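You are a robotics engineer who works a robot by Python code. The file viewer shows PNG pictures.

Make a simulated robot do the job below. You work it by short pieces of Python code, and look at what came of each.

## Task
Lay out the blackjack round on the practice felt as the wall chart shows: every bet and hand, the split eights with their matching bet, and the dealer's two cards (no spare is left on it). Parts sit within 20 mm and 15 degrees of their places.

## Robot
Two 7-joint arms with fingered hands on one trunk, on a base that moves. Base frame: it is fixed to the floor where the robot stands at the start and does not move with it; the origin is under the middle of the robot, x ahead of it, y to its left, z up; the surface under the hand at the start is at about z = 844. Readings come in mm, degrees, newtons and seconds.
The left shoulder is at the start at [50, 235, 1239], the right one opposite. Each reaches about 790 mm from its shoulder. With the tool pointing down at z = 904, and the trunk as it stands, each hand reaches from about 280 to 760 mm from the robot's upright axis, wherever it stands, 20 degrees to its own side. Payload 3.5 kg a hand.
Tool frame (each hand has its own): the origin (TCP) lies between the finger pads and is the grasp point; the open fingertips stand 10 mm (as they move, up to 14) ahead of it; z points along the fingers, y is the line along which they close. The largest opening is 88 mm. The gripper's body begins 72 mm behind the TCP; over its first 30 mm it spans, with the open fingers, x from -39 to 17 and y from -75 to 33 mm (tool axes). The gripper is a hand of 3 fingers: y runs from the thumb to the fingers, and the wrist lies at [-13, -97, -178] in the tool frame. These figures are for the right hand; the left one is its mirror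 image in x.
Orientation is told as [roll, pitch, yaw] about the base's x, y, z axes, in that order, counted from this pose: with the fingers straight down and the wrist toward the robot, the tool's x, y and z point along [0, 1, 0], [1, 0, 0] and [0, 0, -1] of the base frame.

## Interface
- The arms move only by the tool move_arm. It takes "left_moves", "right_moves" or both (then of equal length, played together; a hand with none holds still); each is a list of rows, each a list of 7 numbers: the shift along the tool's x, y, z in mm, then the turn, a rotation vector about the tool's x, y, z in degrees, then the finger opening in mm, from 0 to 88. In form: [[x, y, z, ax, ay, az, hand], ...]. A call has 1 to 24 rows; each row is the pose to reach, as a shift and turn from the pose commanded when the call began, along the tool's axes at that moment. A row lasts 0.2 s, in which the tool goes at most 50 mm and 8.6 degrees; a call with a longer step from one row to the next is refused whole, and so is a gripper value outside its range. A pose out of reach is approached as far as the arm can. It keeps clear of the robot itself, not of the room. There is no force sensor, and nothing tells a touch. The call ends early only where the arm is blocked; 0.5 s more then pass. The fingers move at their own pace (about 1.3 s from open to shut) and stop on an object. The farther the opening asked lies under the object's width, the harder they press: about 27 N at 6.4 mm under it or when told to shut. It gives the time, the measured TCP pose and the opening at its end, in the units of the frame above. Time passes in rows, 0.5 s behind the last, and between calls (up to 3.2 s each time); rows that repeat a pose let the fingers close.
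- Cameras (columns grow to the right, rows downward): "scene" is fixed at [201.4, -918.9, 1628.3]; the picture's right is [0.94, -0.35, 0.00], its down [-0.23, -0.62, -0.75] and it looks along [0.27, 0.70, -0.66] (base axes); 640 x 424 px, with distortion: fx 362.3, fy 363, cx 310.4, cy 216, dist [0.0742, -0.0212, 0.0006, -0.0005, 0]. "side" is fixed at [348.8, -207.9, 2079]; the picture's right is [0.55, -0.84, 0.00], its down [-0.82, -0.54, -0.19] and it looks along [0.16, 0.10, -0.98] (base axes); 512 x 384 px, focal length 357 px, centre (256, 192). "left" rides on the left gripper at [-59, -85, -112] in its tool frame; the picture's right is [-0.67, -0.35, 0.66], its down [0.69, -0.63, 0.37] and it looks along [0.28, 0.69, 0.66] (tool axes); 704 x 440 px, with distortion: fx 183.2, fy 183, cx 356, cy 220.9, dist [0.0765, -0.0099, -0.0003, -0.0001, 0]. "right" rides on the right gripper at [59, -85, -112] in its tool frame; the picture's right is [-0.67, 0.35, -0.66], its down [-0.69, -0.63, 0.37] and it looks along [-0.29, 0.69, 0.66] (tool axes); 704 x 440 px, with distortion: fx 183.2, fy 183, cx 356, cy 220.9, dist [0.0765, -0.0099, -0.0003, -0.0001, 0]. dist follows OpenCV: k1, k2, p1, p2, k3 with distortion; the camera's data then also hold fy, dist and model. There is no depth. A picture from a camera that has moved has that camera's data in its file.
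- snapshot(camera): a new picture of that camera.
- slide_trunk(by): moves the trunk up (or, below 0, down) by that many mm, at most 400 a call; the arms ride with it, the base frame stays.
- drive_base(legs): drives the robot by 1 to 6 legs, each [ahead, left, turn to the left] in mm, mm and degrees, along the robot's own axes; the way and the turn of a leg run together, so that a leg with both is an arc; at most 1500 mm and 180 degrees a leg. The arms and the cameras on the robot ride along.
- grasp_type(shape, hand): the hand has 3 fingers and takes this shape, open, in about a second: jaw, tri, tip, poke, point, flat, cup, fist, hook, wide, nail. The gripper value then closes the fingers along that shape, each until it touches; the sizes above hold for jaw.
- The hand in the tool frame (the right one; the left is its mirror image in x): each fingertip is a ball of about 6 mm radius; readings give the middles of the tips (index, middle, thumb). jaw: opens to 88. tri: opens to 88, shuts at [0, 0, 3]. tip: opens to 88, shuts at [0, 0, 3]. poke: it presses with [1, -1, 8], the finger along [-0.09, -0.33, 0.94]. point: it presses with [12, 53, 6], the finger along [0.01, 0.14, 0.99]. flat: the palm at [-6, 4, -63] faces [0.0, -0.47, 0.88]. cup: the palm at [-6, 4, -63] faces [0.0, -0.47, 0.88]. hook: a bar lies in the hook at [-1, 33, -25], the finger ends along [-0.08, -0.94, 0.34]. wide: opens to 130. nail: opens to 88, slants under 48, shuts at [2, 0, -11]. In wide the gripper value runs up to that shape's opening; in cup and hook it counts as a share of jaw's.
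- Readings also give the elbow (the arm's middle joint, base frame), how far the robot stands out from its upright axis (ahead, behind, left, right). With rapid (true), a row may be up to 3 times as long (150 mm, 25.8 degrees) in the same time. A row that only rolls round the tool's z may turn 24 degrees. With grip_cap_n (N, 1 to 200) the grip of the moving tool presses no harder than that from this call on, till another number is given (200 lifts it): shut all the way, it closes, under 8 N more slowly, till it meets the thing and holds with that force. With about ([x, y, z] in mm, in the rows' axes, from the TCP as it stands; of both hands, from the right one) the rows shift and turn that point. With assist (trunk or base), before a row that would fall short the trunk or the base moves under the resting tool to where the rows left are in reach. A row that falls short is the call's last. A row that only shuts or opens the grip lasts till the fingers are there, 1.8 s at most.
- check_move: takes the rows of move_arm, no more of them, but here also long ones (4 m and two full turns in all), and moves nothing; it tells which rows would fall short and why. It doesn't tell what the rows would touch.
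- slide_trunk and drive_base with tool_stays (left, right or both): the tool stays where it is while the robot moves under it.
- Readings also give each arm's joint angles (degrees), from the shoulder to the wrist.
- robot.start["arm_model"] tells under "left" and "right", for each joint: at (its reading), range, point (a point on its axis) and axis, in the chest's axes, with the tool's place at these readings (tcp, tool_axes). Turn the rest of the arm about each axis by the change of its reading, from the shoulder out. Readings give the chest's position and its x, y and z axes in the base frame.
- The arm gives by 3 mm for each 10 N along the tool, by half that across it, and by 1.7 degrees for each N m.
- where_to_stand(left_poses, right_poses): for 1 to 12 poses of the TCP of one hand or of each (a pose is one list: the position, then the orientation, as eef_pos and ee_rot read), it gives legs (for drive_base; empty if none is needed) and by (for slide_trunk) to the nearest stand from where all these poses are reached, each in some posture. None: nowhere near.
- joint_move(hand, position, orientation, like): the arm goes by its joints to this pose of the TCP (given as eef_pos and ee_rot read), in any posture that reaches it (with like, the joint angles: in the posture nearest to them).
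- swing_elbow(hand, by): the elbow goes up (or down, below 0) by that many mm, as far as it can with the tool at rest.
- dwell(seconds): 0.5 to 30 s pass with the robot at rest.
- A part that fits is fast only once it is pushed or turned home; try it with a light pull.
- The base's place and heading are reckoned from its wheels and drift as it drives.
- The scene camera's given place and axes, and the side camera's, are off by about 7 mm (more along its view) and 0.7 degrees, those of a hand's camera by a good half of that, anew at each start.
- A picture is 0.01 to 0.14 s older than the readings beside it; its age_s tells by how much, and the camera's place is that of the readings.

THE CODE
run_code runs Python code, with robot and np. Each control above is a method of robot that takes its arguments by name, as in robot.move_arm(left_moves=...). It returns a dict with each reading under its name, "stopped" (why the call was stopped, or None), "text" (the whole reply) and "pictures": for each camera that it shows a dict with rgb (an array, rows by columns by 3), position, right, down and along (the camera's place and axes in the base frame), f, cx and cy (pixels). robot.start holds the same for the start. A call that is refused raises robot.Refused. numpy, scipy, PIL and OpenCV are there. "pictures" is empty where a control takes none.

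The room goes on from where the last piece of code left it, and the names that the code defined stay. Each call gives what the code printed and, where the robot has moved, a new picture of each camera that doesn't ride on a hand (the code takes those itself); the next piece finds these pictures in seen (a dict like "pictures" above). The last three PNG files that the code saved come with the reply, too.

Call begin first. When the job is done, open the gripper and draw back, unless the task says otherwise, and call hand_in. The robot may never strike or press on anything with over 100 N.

Request:
begin()

```text
The code runs in /workdir/runs/start0.
time_s: 0.0
left_eef_pos: [466.2, -12.3, 1101.4]
left_ee_rot: [0.1, 0.1, 0.1]
left_width: 87.8
left_shape: jaw
left_fingertips: [[-4.9, 49.0, 1.6], [8.8, 49.9, 3.1], [-0.2, -49.9, 0.3]]
left_joint angles: [85.4, 30.9, -60.5, 106.9, 95.5, -125.0, 128.5]
left_elbow: [348.5, 282.3, 1225.2]
right_eef_pos: [351.5, -417.2, 1067.9]
right_ee_rot: [0.1, 0.0, 0.0]
right_width: 87.5
right_shape: jaw
right_fingertips: [[4.3, 49.6, 2.0], [-9.2, 49.5, 3.5], [0.0, -49.9, 1.4]]
right_joint angles: [2.5, 146.7, -33.3, 132.1, 41.3, -2.4, 94.8]
right_elbow: [62.0, -418.5, 1465.7]
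trunk travel left (down, up): [-300.0, 155.0]
robot x, y, heading: [-1.5, 0.1, 0.1]
stands out: [531.0, 230.0, 337.0, 498.0]
chest position: [-7.2, -1.4, 1224.0]
chest axes: [[0.9977, 0.0001, -0.0671], [0.0, 1.0, 0.0012], [0.0671, -0.0012, 0.9977]]
at 0 s; pictures: scene, side
```

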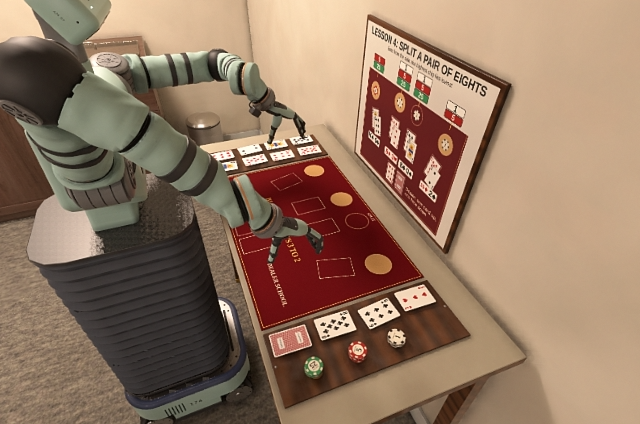

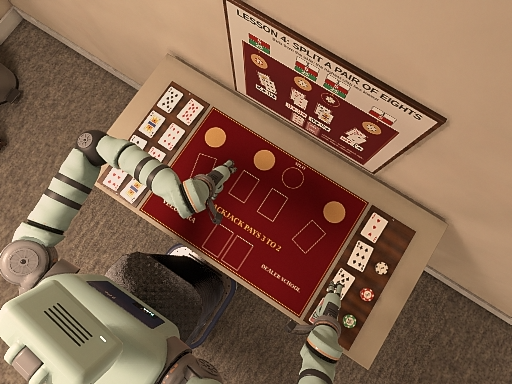

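```python
from PIL import Image
import cv2, json
print(robot.start.keys())
print(robot.start['arm_model'])
def save(p,name,scale=1,crop=None):
    im=p['rgb'] if isinstance(p,dict) else p
    if crop: im=im[crop[1]:crop[3],crop[0]:crop[2]]
    im=cv2.resize(im,None,fx=scale,fy=scale,interpolation=cv2.INTER_CUBIC)
    Image.fromarray(im).save(name)
r=robot.snapshot(camera='left'); print(r.keys()); print({k:v for k,v in r['pictures']['left'].items() if k!='rgb'})
L=r['pictures']['left']
R=robot.snapshot(camera='right')['pictures']['right']
save(L,'L.png',2); save(R,'R.png',2)
save(robot.start['pictures']['scene'],'S.png',4,(340,0,540,270))
```

```text
dict_keys(['stopped', 'text', 'time_s', 'left_eef_pos', 'left_ee_rot', 'left_width', 'left_shape', 'left_fingertips', 'left_joint angles', 'left_elbow', 'right_eef_pos', 'right_ee_rot', 'right_width', 'right_shape', 'right_fingertips', 'right_joint angles', 'right_elbow', 'trunk travel left (down, up)', 'robot x, y, heading', 'stands out', 'chest position', 'chest axes', 'pictures', 'arm_model'])
{'left': {'at': [85.39, 30.9, -60.45, 106.87, 95.5, -124.97, 128.47], 'range': [[-66.0, 170.0], [-23.0, 147.0], [-147.0, 147.0], [2.0, 144.0], [-164.0, 164.0], [-164.0, 164.0], [-172.0, 172.0]], 'point': [[37.4, 174.5, 0.9], [57.2, 236.5, 18.3], [144.7, 259.0, 18.1], [355.9, 284.2, 23.4], [380.4, 193.6, 43.1], [371.3, 3.3, 81.5], [407.3, 3.2, 40.0]], 'axis': [[0.0005, -0.9557, -0.2944], [0.0784, -0.2934, 0.9528], [-0.9684, -0.2494, 0.0028], [0.0486, -0.1998, -0.9786], [0.047, 0.9792, -0.1976], [-0.8405, 0.5377, -0.0667], [-0.6547, 0.0005, 0.7559]], 'slides': [False, False, False, False, False, False, False], 'tcp': [480.0, -9.6, -89.3], 'tool_axes': [[-0.0011, 1.0, -0.0016], [0.9977, 0.0012, 0.068], [0.068, -0.0015, -0.9977]]}, 'right':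 {'at': [2.53, 146.74, -33.3, 132.14, 41.34, -2.35, 94.78], 'range': [[-66.0, 170.0], [-23.0, 147.0], [-147.0, 147.0], [2.0, 144.0], [-164.0, 164.0], [-164.0, 164.0], [-172.0, 172.0]], 'point': [[37.3, -171.5, 1.3], [38.2, -238.9, 1.4], [35.5, -288.4, 76.9], [53.9, -416.7, 245.6], [129.6, -434.0, 189.2], [256.6, -427.2, 42.2], [292.7, -427.2, 0.7]], 'axis': [[-0.0007, -0.955, 0.2967], [-0.9989, -0.013, -0.0443], [-0.0299, -0.5476, 0.8362], [0.5191, 0.7064, 0.4811], [0.6534, 0.0348, -0.7562], [0.9795, 0.0724, 0.1883], [0.6558, -0.0006, -0.7549]], 'slides': [False, False, False, False, False, False, False], 'tcp': [365.6, -414.7, -128.4], 'tool_axes': [[-0.0001, 1.0, -0.0009], [0.9976, 0.0002, 0.0694], [0.0694, -0.0009, -0.9976]]}}
dict_keys(['stopped', 'text', 'taken', 'pictures'])
{'position': array([ 383.4,  -71.2, 1214.3]), 'right': array([-0.3487, -0.6704, -0.655 ]), 'down': array([-0.6305,  0.6848, -0.3652]), 'along': array([ 0.6933,  0.2857, -0.6616]), 'f': 183.2, 'cx': 356.0, 'cy': 220.9, 'fy': 183.0, 'dist': array([ 0.0765, -0.0099, -0.0003, -0.0001,  0.    ]), 'model': 'radial', 'age_s': 0.076}
at 0 s; pictures: L.png, R.png, S.png
```

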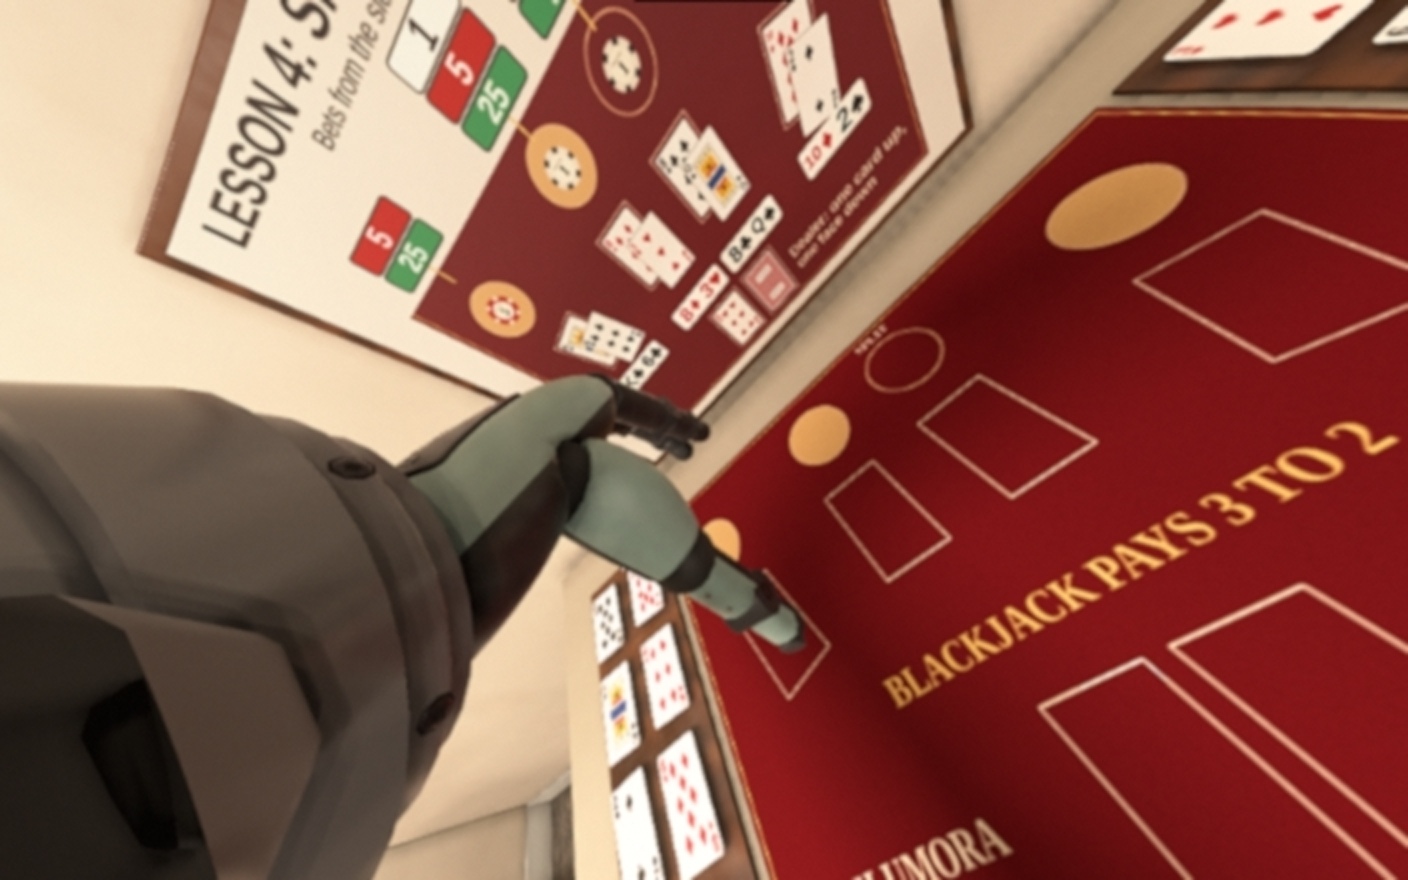

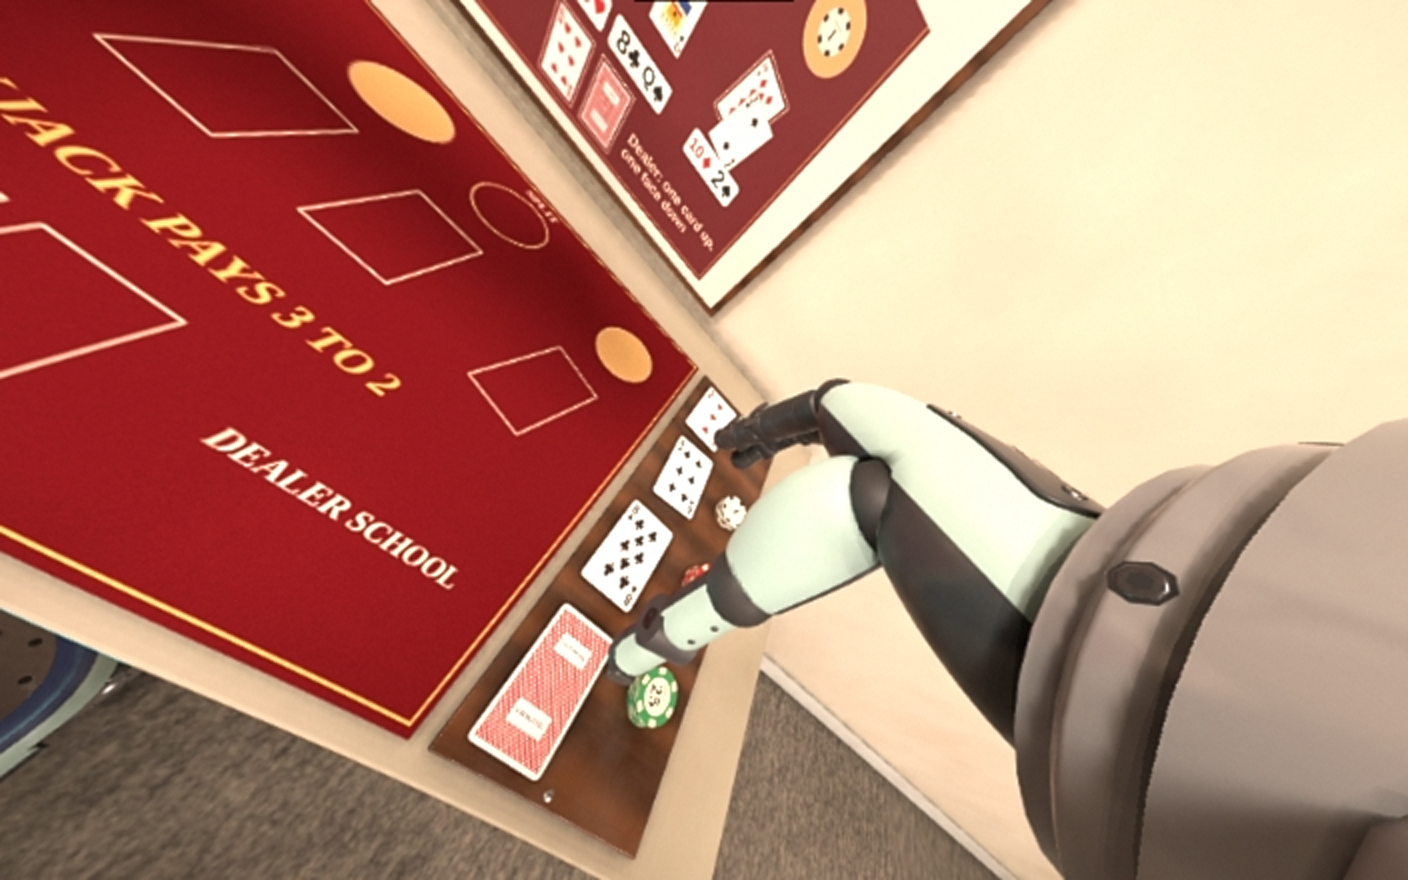

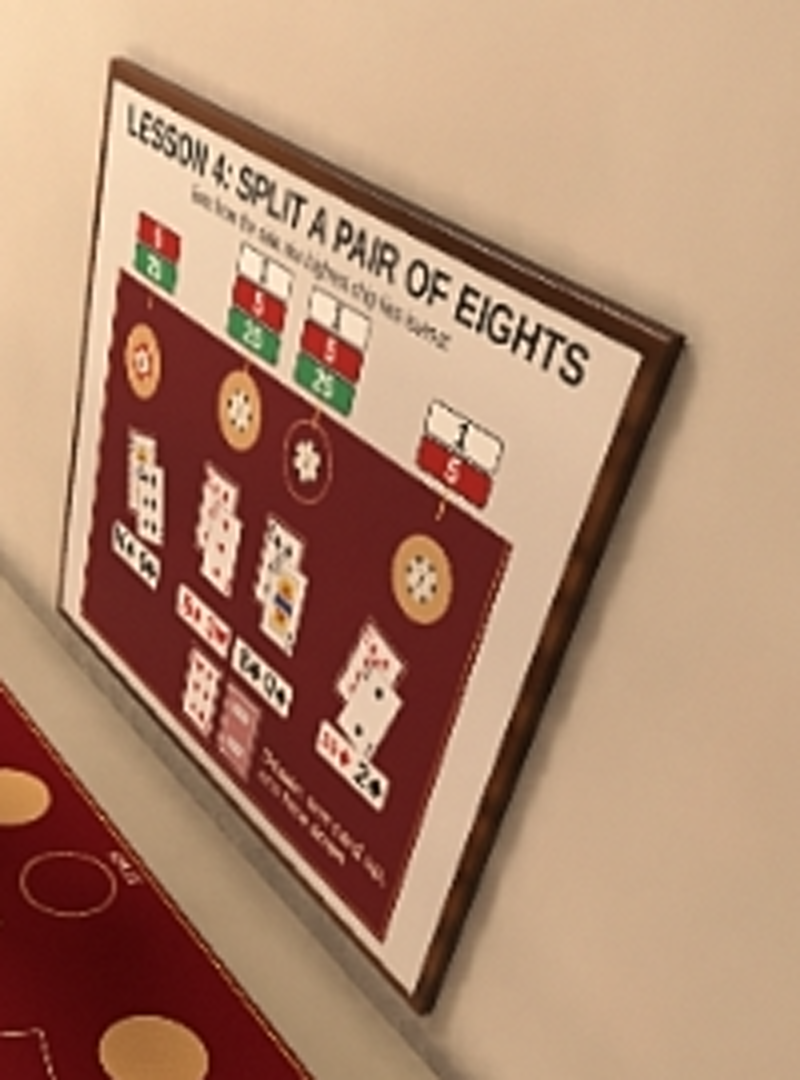

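```python
from scipy.spatial.transform import Rotation as Rot
def camK(p):
    K=np.array([[p['f'],0,p['cx']],[0,p.get('fy',p['f']),p['cy']],[0,0,1.]])
    d=np.array(p.get('dist',np.zeros(5)),float) if p.get('dist',None) is not None else np.zeros(5)
    Rm=np.array([p['right'],p['down'],p['along']],float)
    u,s,vt=np.linalg.svd(Rm); Rm=u@vt
    return K,d,Rm,np.array(p['position'],float)
def proj(p,P):
    K,d,Rm,c=camK(p); P=np.asarray(P,float); sh=P.shape[:-1]
    q=(P.reshape(-1,3)-c)@Rm.T
    z=np.maximum(q[:,2],1e-3); x=q[:,0]/z; y=q[:,1]/z
    r2=x*x+y*y; k=1+d[0]*r2+d[1]*r2*r2+d[4]*r2**3
    xd=x*k+2*d[2]*x*y+d[3]*(r2+2*x*x); yd=y*k+d[2]*(r2+2*y*y)+2*d[3]*x*y
    uv=np.stack([K[0,0]*xd+K[0,2],K[1,1]*yd+K[1,2]],-1)
    uv[(q[:,2]<1)|(r2>5.5)]=-1000
    return uv.reshape(sh+(2,))
def ray(p,uv):
    K,d,Rm,c=camK(p)
    uv=np.asarray(uv,float).reshape(-1,1,2)
    n=cv2.undistortPointsIter(uv,K,d,None,None,(3,100,1e-9)).reshape(-1,2)
    v=np.c_[n,np.ones(len(n))]@Rm
    return c,v/np.linalg.norm(v,axis=1,keepdims=True)
def onz(p,uv,z=844):
    c,v=ray(p,uv); t=(z-c[2])/v[:,2]; return c+v*t[:,None]
def ortho(p,x0,x1,y0,y1,z=844,s=1.5,grid=50,ret=False):
    # image up = +x, left=+y
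    xs=x1-(np.arange(int((x1-x0)*s))+.5)/s; ys=y1-(np.arange(int((y1-y0)*s))+.5)/s
    Y,X=np.meshgrid(ys,xs); P=np.stack([X,Y,np.full_like(X,z)],-1)
    uv=proj(p,P).astype(np.float32)
    im=cv2.remap(p['rgb'],uv[...,0],uv[...,1],cv2.INTER_CUBIC)
    if grid:
        im=np.ascontiguousarray(im)
        for x in range(int(np.ceil(x0/grid))*grid,int(x1)+1,grid):
            r=int((x1-x)*s); cv2.line(im,(0,r),(8,r),(0,255,255),1); cv2.putText(im,str(x),(10,r+4),0,.4,(0,255,255),1)
            for y in range(int(np.ceil(y0/grid))*grid,int(y1)+1,grid):
                c=int((y1-y)*s); cv2.drawMarker(im,(c,r),(0,255,255),0,5,1)
        for y in range(int(np.ceil(y0/grid))*grid,int(y1)+1,grid):
            c=int((y1-y)*s); cv2.putText(im,str(y),(c-14,12),0,.4,(0,255,255),1)
    return im
def sv(im,name): Image.fromarray(im).save(name)
P0=robot.start['pictures']
sv(ortho(P0['side'],200,850,-650,650,s=1.2),'a.png')
sv(ortho(P0['scene'],200,850,-650,650,s=1.2),'b.png')
sv(ortho(R,200,850,-650,650,s=1.2),'c.png')
```

```text
at 0 s; pictures: a.png, b.png, c.png
```

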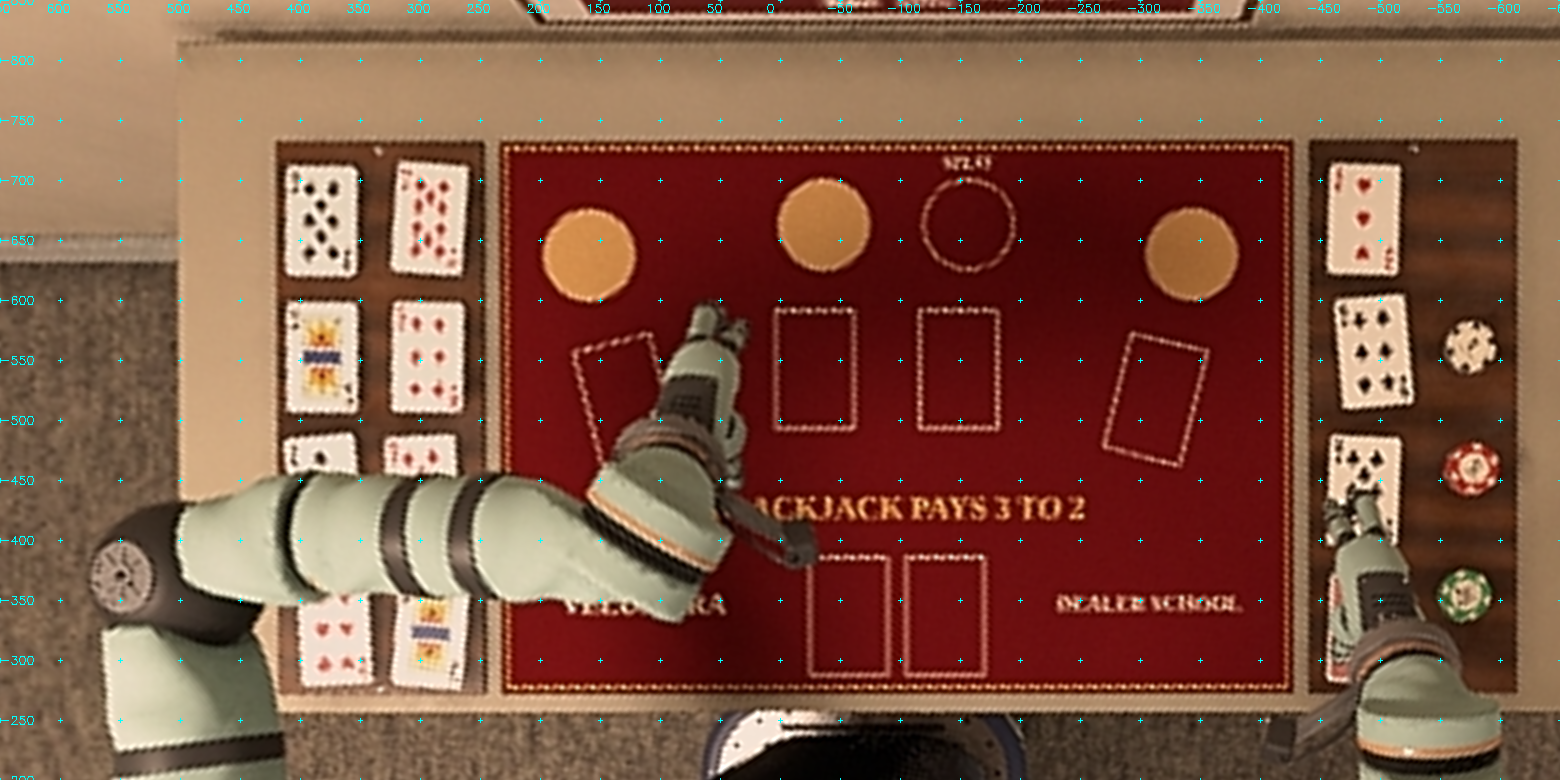

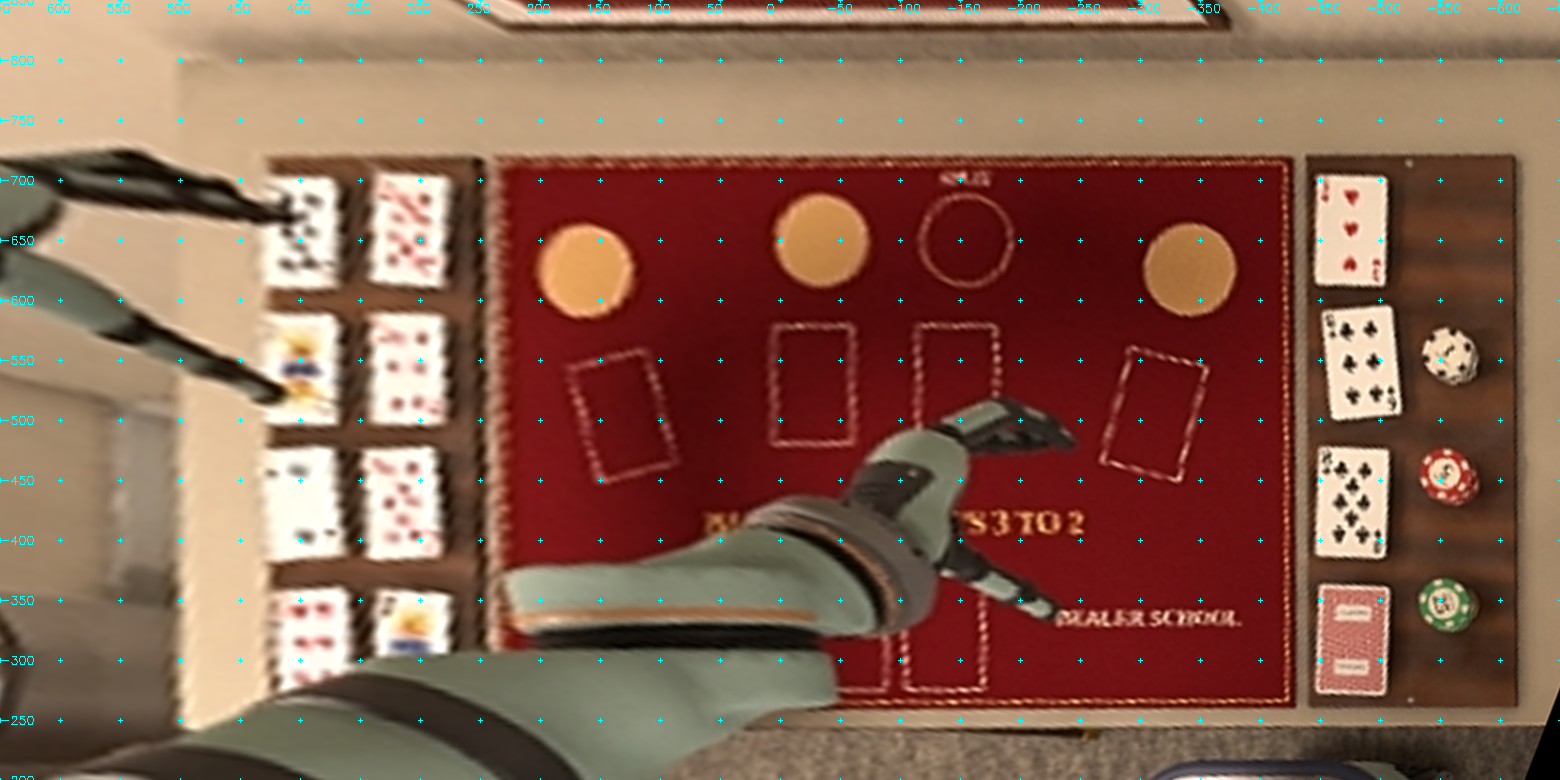

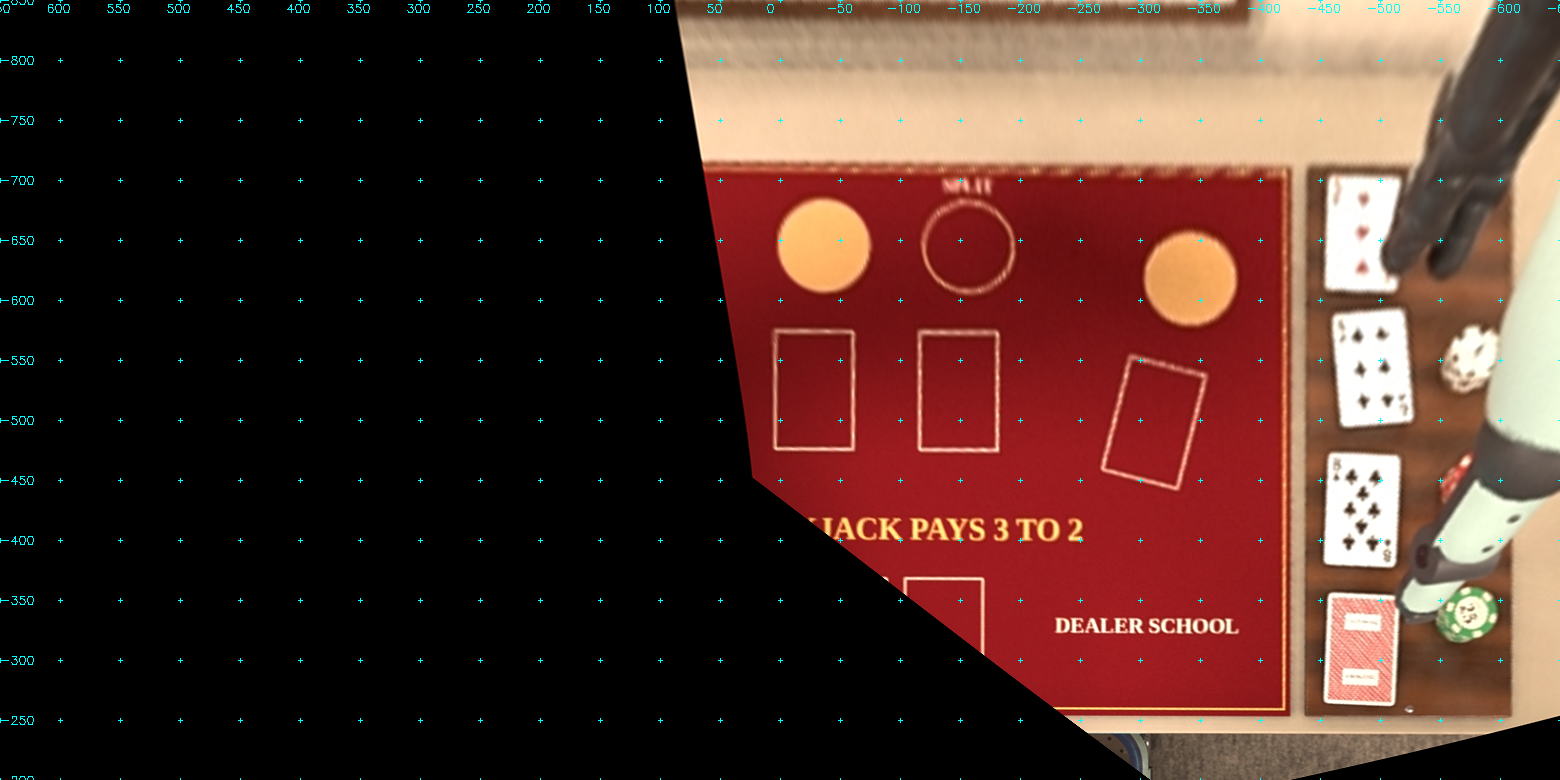

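```python
def wall(p,y0,y1,z0,z1,x=800,s=2):
    zs=z1-(np.arange(int((z1-z0)*s))+.5)/s; ys=y1-(np.arange(int((y1-y0)*s))+.5)/s
    Y,Z=np.meshgrid(ys,zs); P=np.stack([np.full_like(Y,x),Y,Z],-1)
    uv=proj(p,P).astype(np.float32)
    return cv2.remap(p['rgb'],uv[...,0],uv[...,1],cv2.INTER_CUBIC)
sv(wall(L,-450,250,820,1400),'a.png')
sv(wall(P0['scene'],-450,250,820,1400),'b.png')
sv(ortho(L,200,850,-650,650,s=1.2),'c.png')
```

```text
at 0 s; pictures: a.png, b.png, c.png
```

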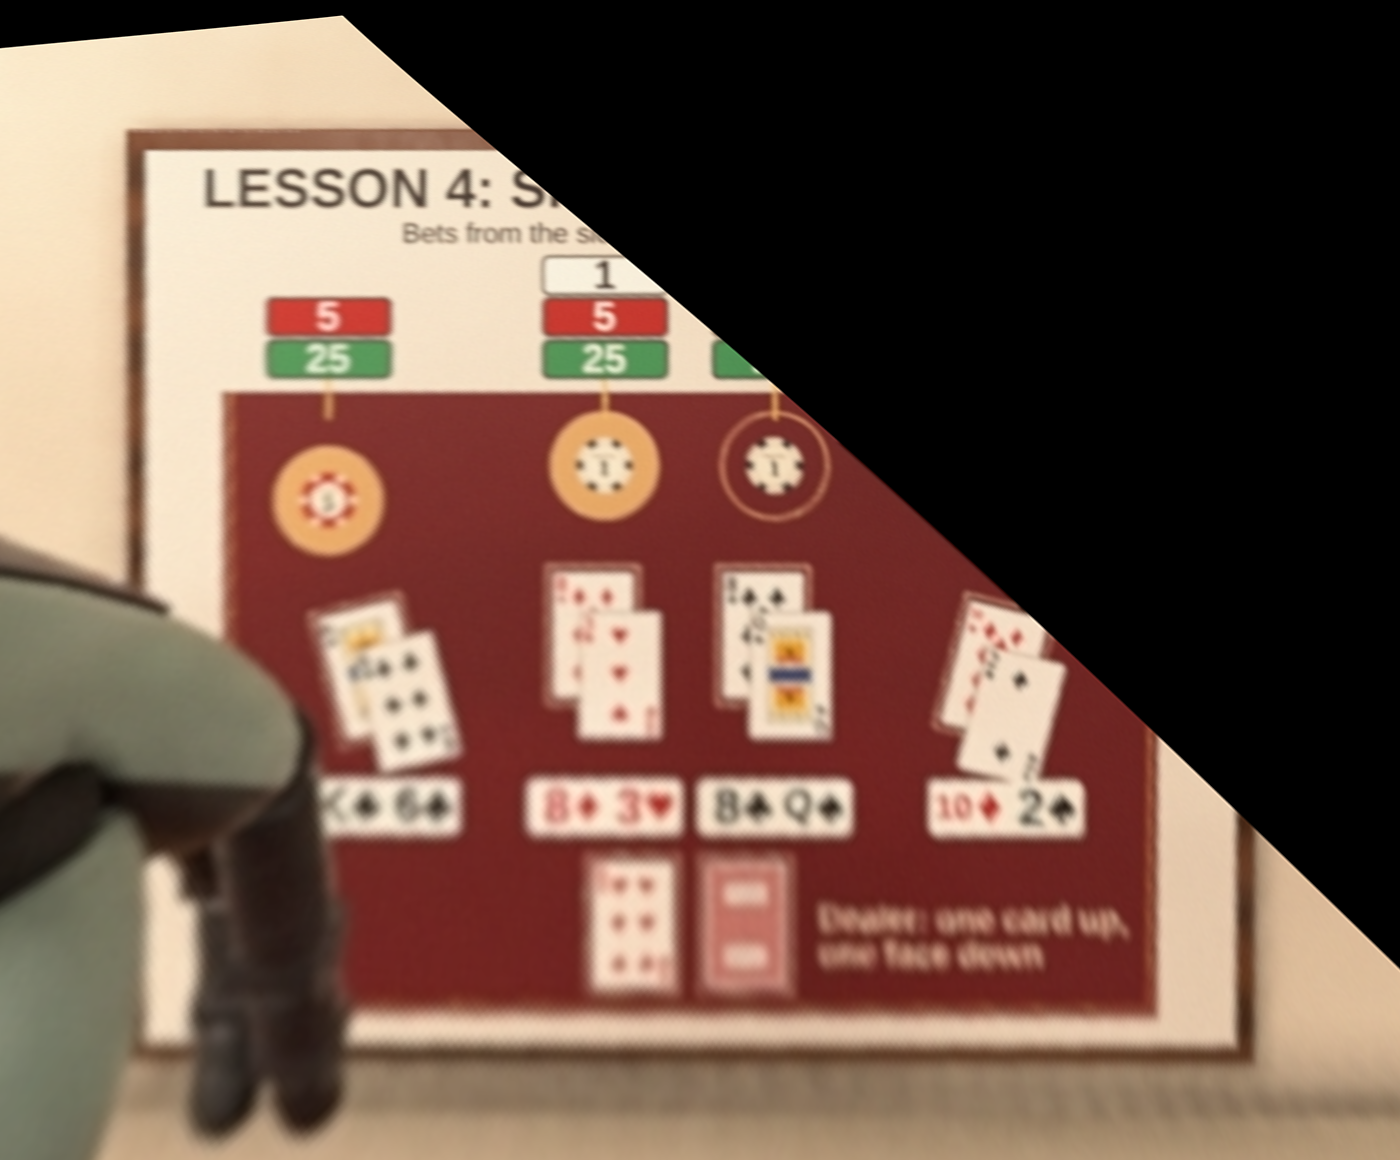

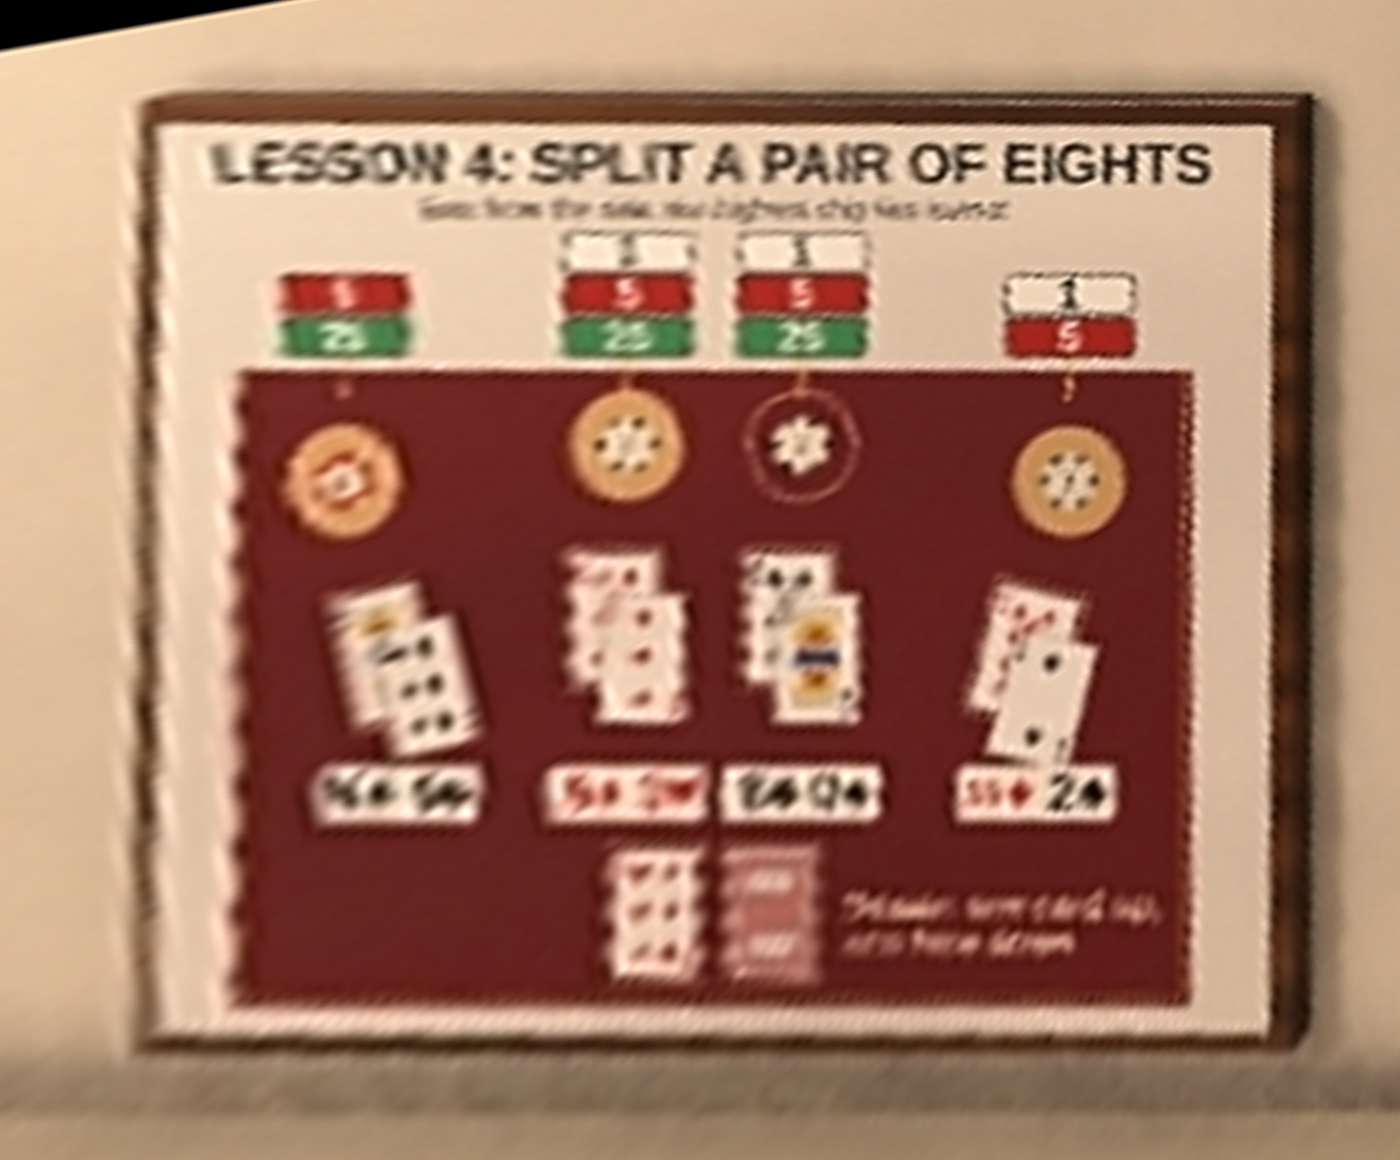

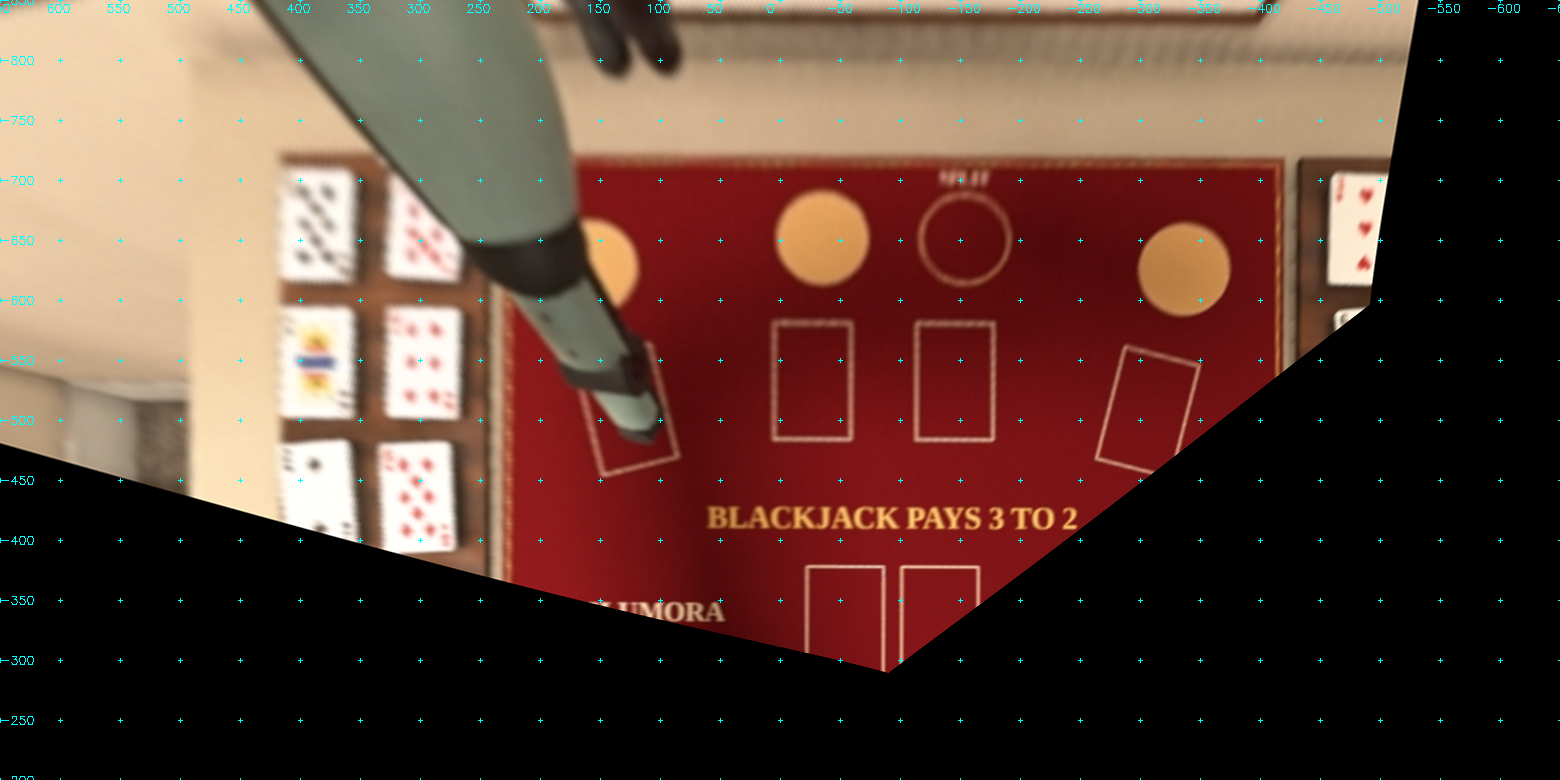

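```python
R0=np.array([[0,1,0],[1,0,0],[0,0,-1.]]).T
def Rof(e): return Rot.from_euler('xyz',e,degrees=True).as_matrix()@R0
def eof(M): return Rot.from_matrix(M@R0.T).as_euler('xyz',degrees=True)
st={'last':robot.start}
cmd={h:[np.array(robot.start[h+'_eef_pos'],float),Rof(robot.start[h+'_ee_rot']),88.] for h in('left','right')}
def sync(h=None):
    for k in ([h] if h else ['left','right']):
        cmd[k][0]=np.array(st['last'][k+'_eef_pos'],float); cmd[k][1]=Rof(st['last'][k+'_ee_rot'])
def rep(r,h=None):
    st['last']=r
    for k in ([h] if h else ['left','right']):
        print(k,'pos',np.round(r[k+'_eef_pos'],1).tolist(),'rot',np.round(r[k+'_ee_rot'],1).tolist(),'w',r[k+'_width'],'t',r['time_s'], 'STOP:'+str(r['stopped']) if r['stopped'] else '')
def rows_to(h,wps,step=40,astep=7):
    # wps: list of (pos,M,width)
    p0,M0,w0=cmd[h]; rows=[]; poses=[]; pp,Mp=p0,M0
    for wp in wps:
        p,M,w=wp[:3]; s=wp[3] if len(wp)>3 else step
        p=np.array(p,float); rv=Rot.from_matrix(Mp.T@M).as_rotvec()
        n=max(1,int(np.ceil(np.linalg.norm(p-pp)/s-1e-6)),int(np.ceil(np.degrees(np.linalg.norm(rv))/astep-1e-6)))
        for i in range(1,n+1):
            poses.append((pp+(p-pp)*i/n,Mp@Rot.from_rotvec(rv*i/n).as_matrix(),w))
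        pp,Mp=p,M
    return poses
def torows(h,poses):
    p0,M0,_=cmd[h]
    return [list(map(float,np.r_[M0.T@(p-p0),Rot.from_matrix(M0.T@M).as_rotvec(degrees=True),w])) for p,M,w in poses]
def play(h,poses,quiet=False,**kw):
    for i in range(0,len(poses),24):
        ch=poses[i:i+24]
        r=robot.move_arm(**{h+'_moves':torows(h,ch)},**kw)
        st['last']=r
        cmd[h]=[ch[-1][0].copy(),ch[-1][1].copy(),ch[-1][2]]
        if r['stopped']:
            print(r['text']); sync(h); break
    if not quiet: rep(r,h)
    return r
def go(h,p=None,e=None,w=None,step=40,astep=7,quiet=False,**kw):
    p=cmd[h][0] if p is None else p
    M=cmd[h][1] if e is None else (np.array(e) if np.shape(e)==(3,3) else Rof(e))
    w=cmd[h][2] if w is None else w
    return play(h,rows_to(h,[(p,M,w)],step,astep),quiet,**kw)
def chk(h,p,e):
    M=Rof(e) if np.shape(e)!=(3,3) else e
    r=robot.check_move(**{h+'_moves':torows(h,[(np.array(p,float),M,cmd[h][2])])}); return r['text']
def snap(c): return robot.snapshot(camera=c)['pictures'][c]
print(chk('left',[420,380,1050],[0,0,0]))
print(chk('left',[330,330,900],[0,0,0]))
print(chk('left',[330,330,900],[0,0,-90]))
print(chk('left',[660,380,860],[0,0,-90]))
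print(chk('left',[660,380,860],[0,0,0]))
print(chk('right',[660,-480,860],[0,0,0]))
print(chk('right',[660,-480,860],[0,0,90]))
```

```text
every row is in reach
left fingertips at the last pose, as now bent (base frame): [[469.0, 376.0, 1048.0], [470.0, 390.0, 1047.0], [370.0, 381.0, 1049.0]]
every row is in reach
left fingertips at the last pose, as now bent (base frame): [[379.0, 326.0, 898.0], [380.0, 340.0, 897.0], [280.0, 331.0, 899.0]]
every row is in reach
left fingertips at the last pose, as now bent (base frame): [[325.0, 282.0, 898.0], [339.0, 281.0, 897.0], [331.0, 381.0, 899.0]]
left hand would fall short: row 1 (row 1: the arm is stretched; short by 106.0 mm and 19.0 degrees; the last pose is in reach with the trunk moved by -250.0 mm; with assist the robot looks for a place from which the rows are in reach)
left fingertips at the last pose, as now bent (base frame): [[656.0, 332.0, 859.0], [670.0, 331.0, 858.0], [661.0, 431.0, 860.0]]
every row is in reach
left fingertips at the last pose, as now bent (base frame): [[710.0, 376.0, 859.0], [711.0, 390.0, 858.0], [611.0, 381.0, 860.0]]
right hand would fall short: row 1 (row 1: the arm is stretched; short by 16.0 mm and 0.0 degrees; the last pose is in reach with the trunk moved by -150.0 mm; with assist the robot looks for a place from which the rows are in reach)
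right fingertips at the last pose, as now bent (base frame): [[707.0, -474.0, 861.0], [708.0, -488.0, 860.0], [608.0, -479.0, 862.0]]
right hand would fall short: row 1 (row 1: the arm is stretched; short by 115.0 mm and 28.0 degrees; no clear posture reaches the last pose from here; it does with the base 100.0 mm ahead and 0.0 to the left and the trunk moved by -300.0; with assist the robot looks for a place from which the rows are in reach)
right fingertips at the last pose, as now bent (base frame): [[653.0, -430.0, 861.0], [667.0, -429.0, 860.0], [658.0, -529.0, 862.0]]
at 0 s; pictures: scene, side
```

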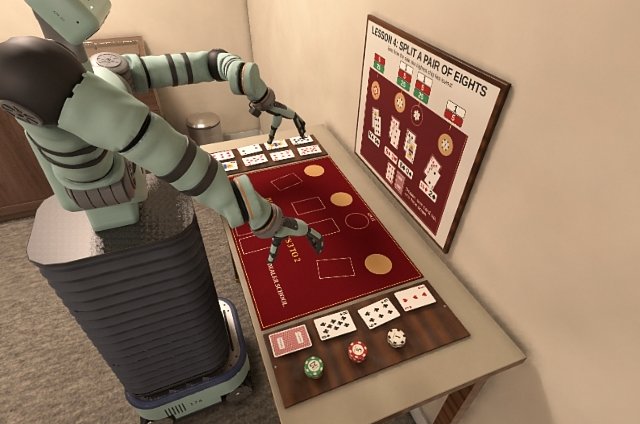

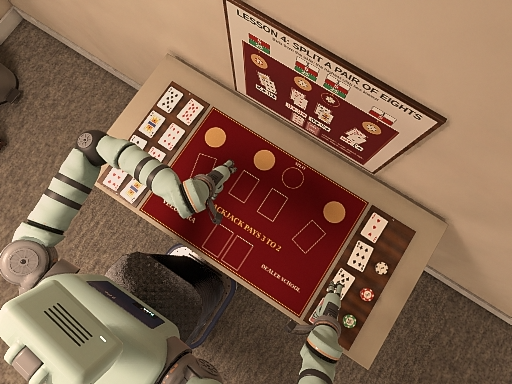

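```python
go('left',[450,460,1020],[0,0,0])
L1=snap('left'); save(L1,'L.png',2)
sv(ortho(L1,240,740,200,480,s=2.5),'a.png')
go('left',[330,460,980],[0,0,0])
L2=snap('left')
sv(ortho(L2,240,740,200,480,s=2.5),'b.png')
```

```text
left pos [451.7, 462.7, 1018.9] rot [-0.1, 0.1, 0.0] w 87.8 t 2.9 
left pos [330.7, 462.8, 977.1] rot [0.0, 0.0, 0.1] w 87.8 t 4.3
at 4 s; pictures: scene, side, L.png, a.png, b.png
```

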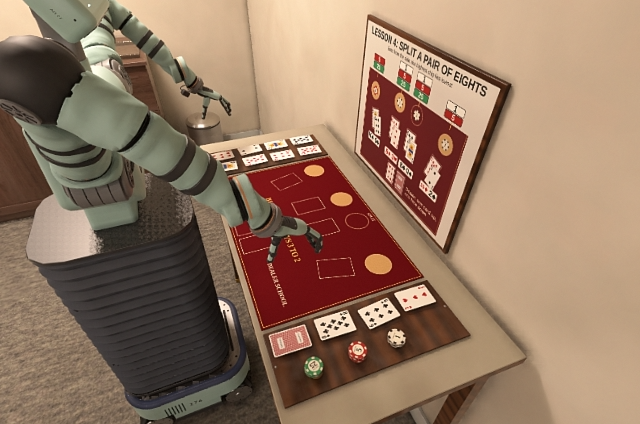

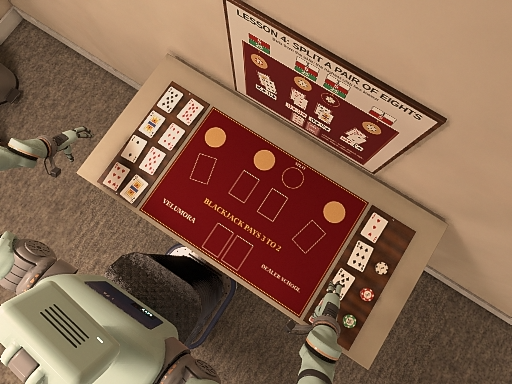

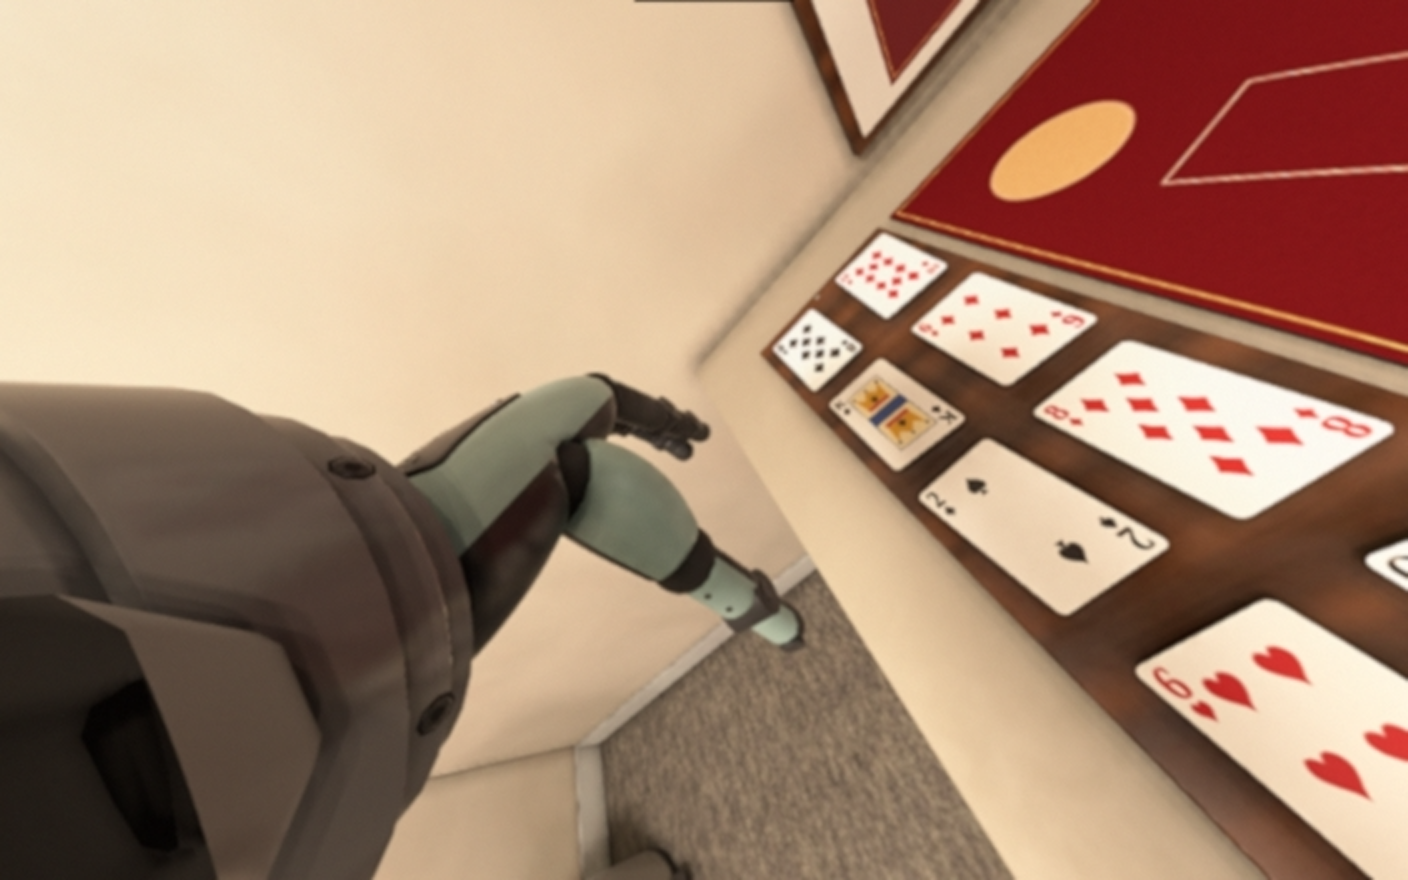

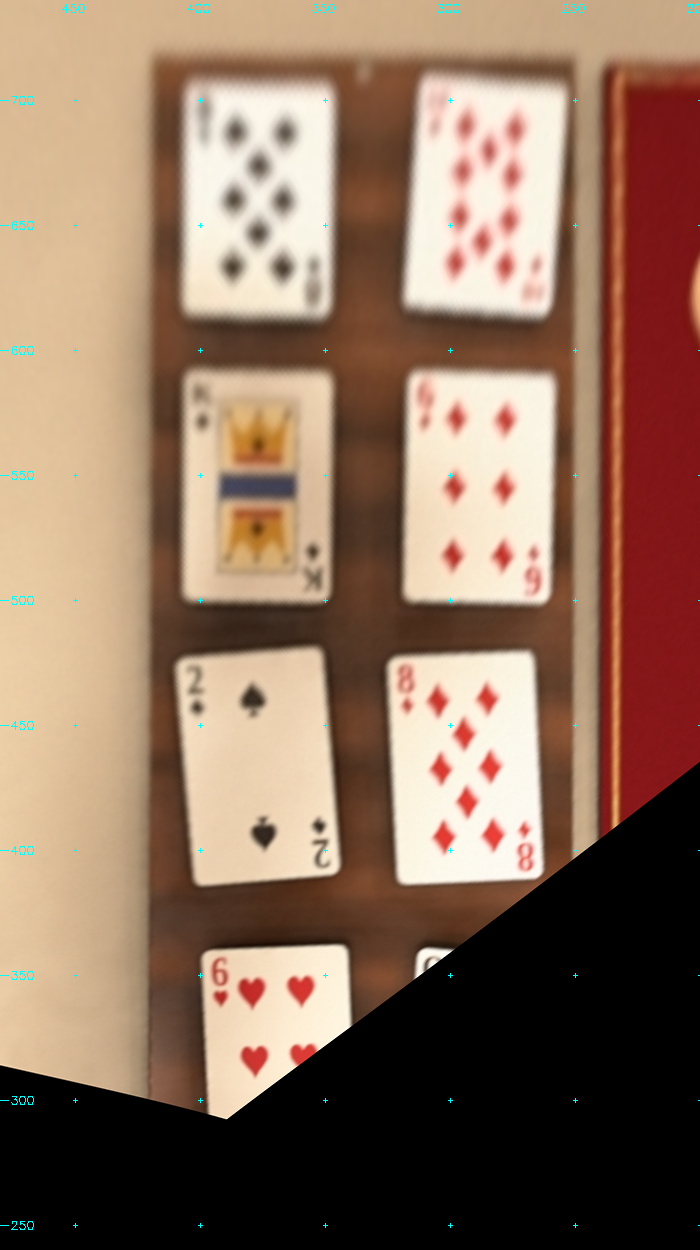

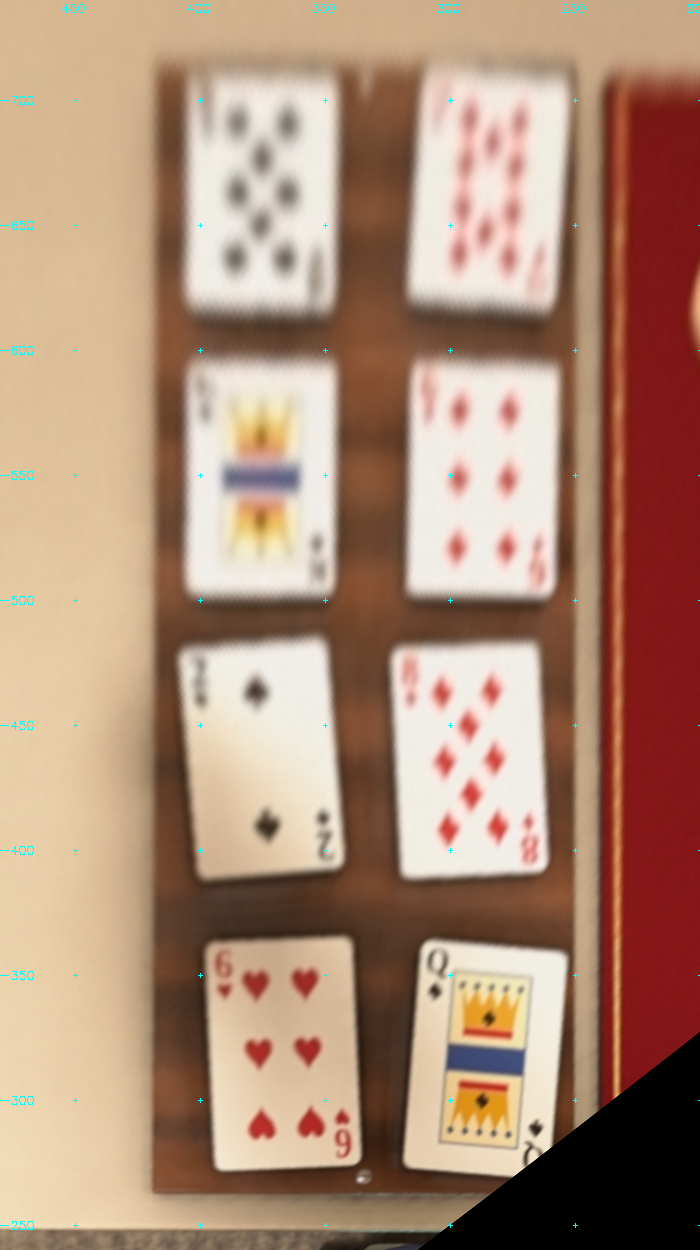

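```python
go('right',[420,-640,940],[0,0,0])
R1=snap('right'); save(R1,'R1.png',2)
go('right',[330,-640,900],[0,0,0])
R2=snap('right'); save(R2,'R2.png',2)
sv(np.hstack([ortho(R1,240,740,-650,-400,s=2.5),ortho(R2,240,740,-650,-400,s=2.5)]),'a.png')
```

```text
right pos [420.2, -641.0, 940.8] rot [0.1, 0.0, 0.0] w 87.6 t 7.7 
right pos [326.9, -639.4, 903.2] rot [0.1, -0.2, 0.0] w 87.6 t 8.8
at 9 s; pictures: scene, side, R1.png, R2.png, a.png
```

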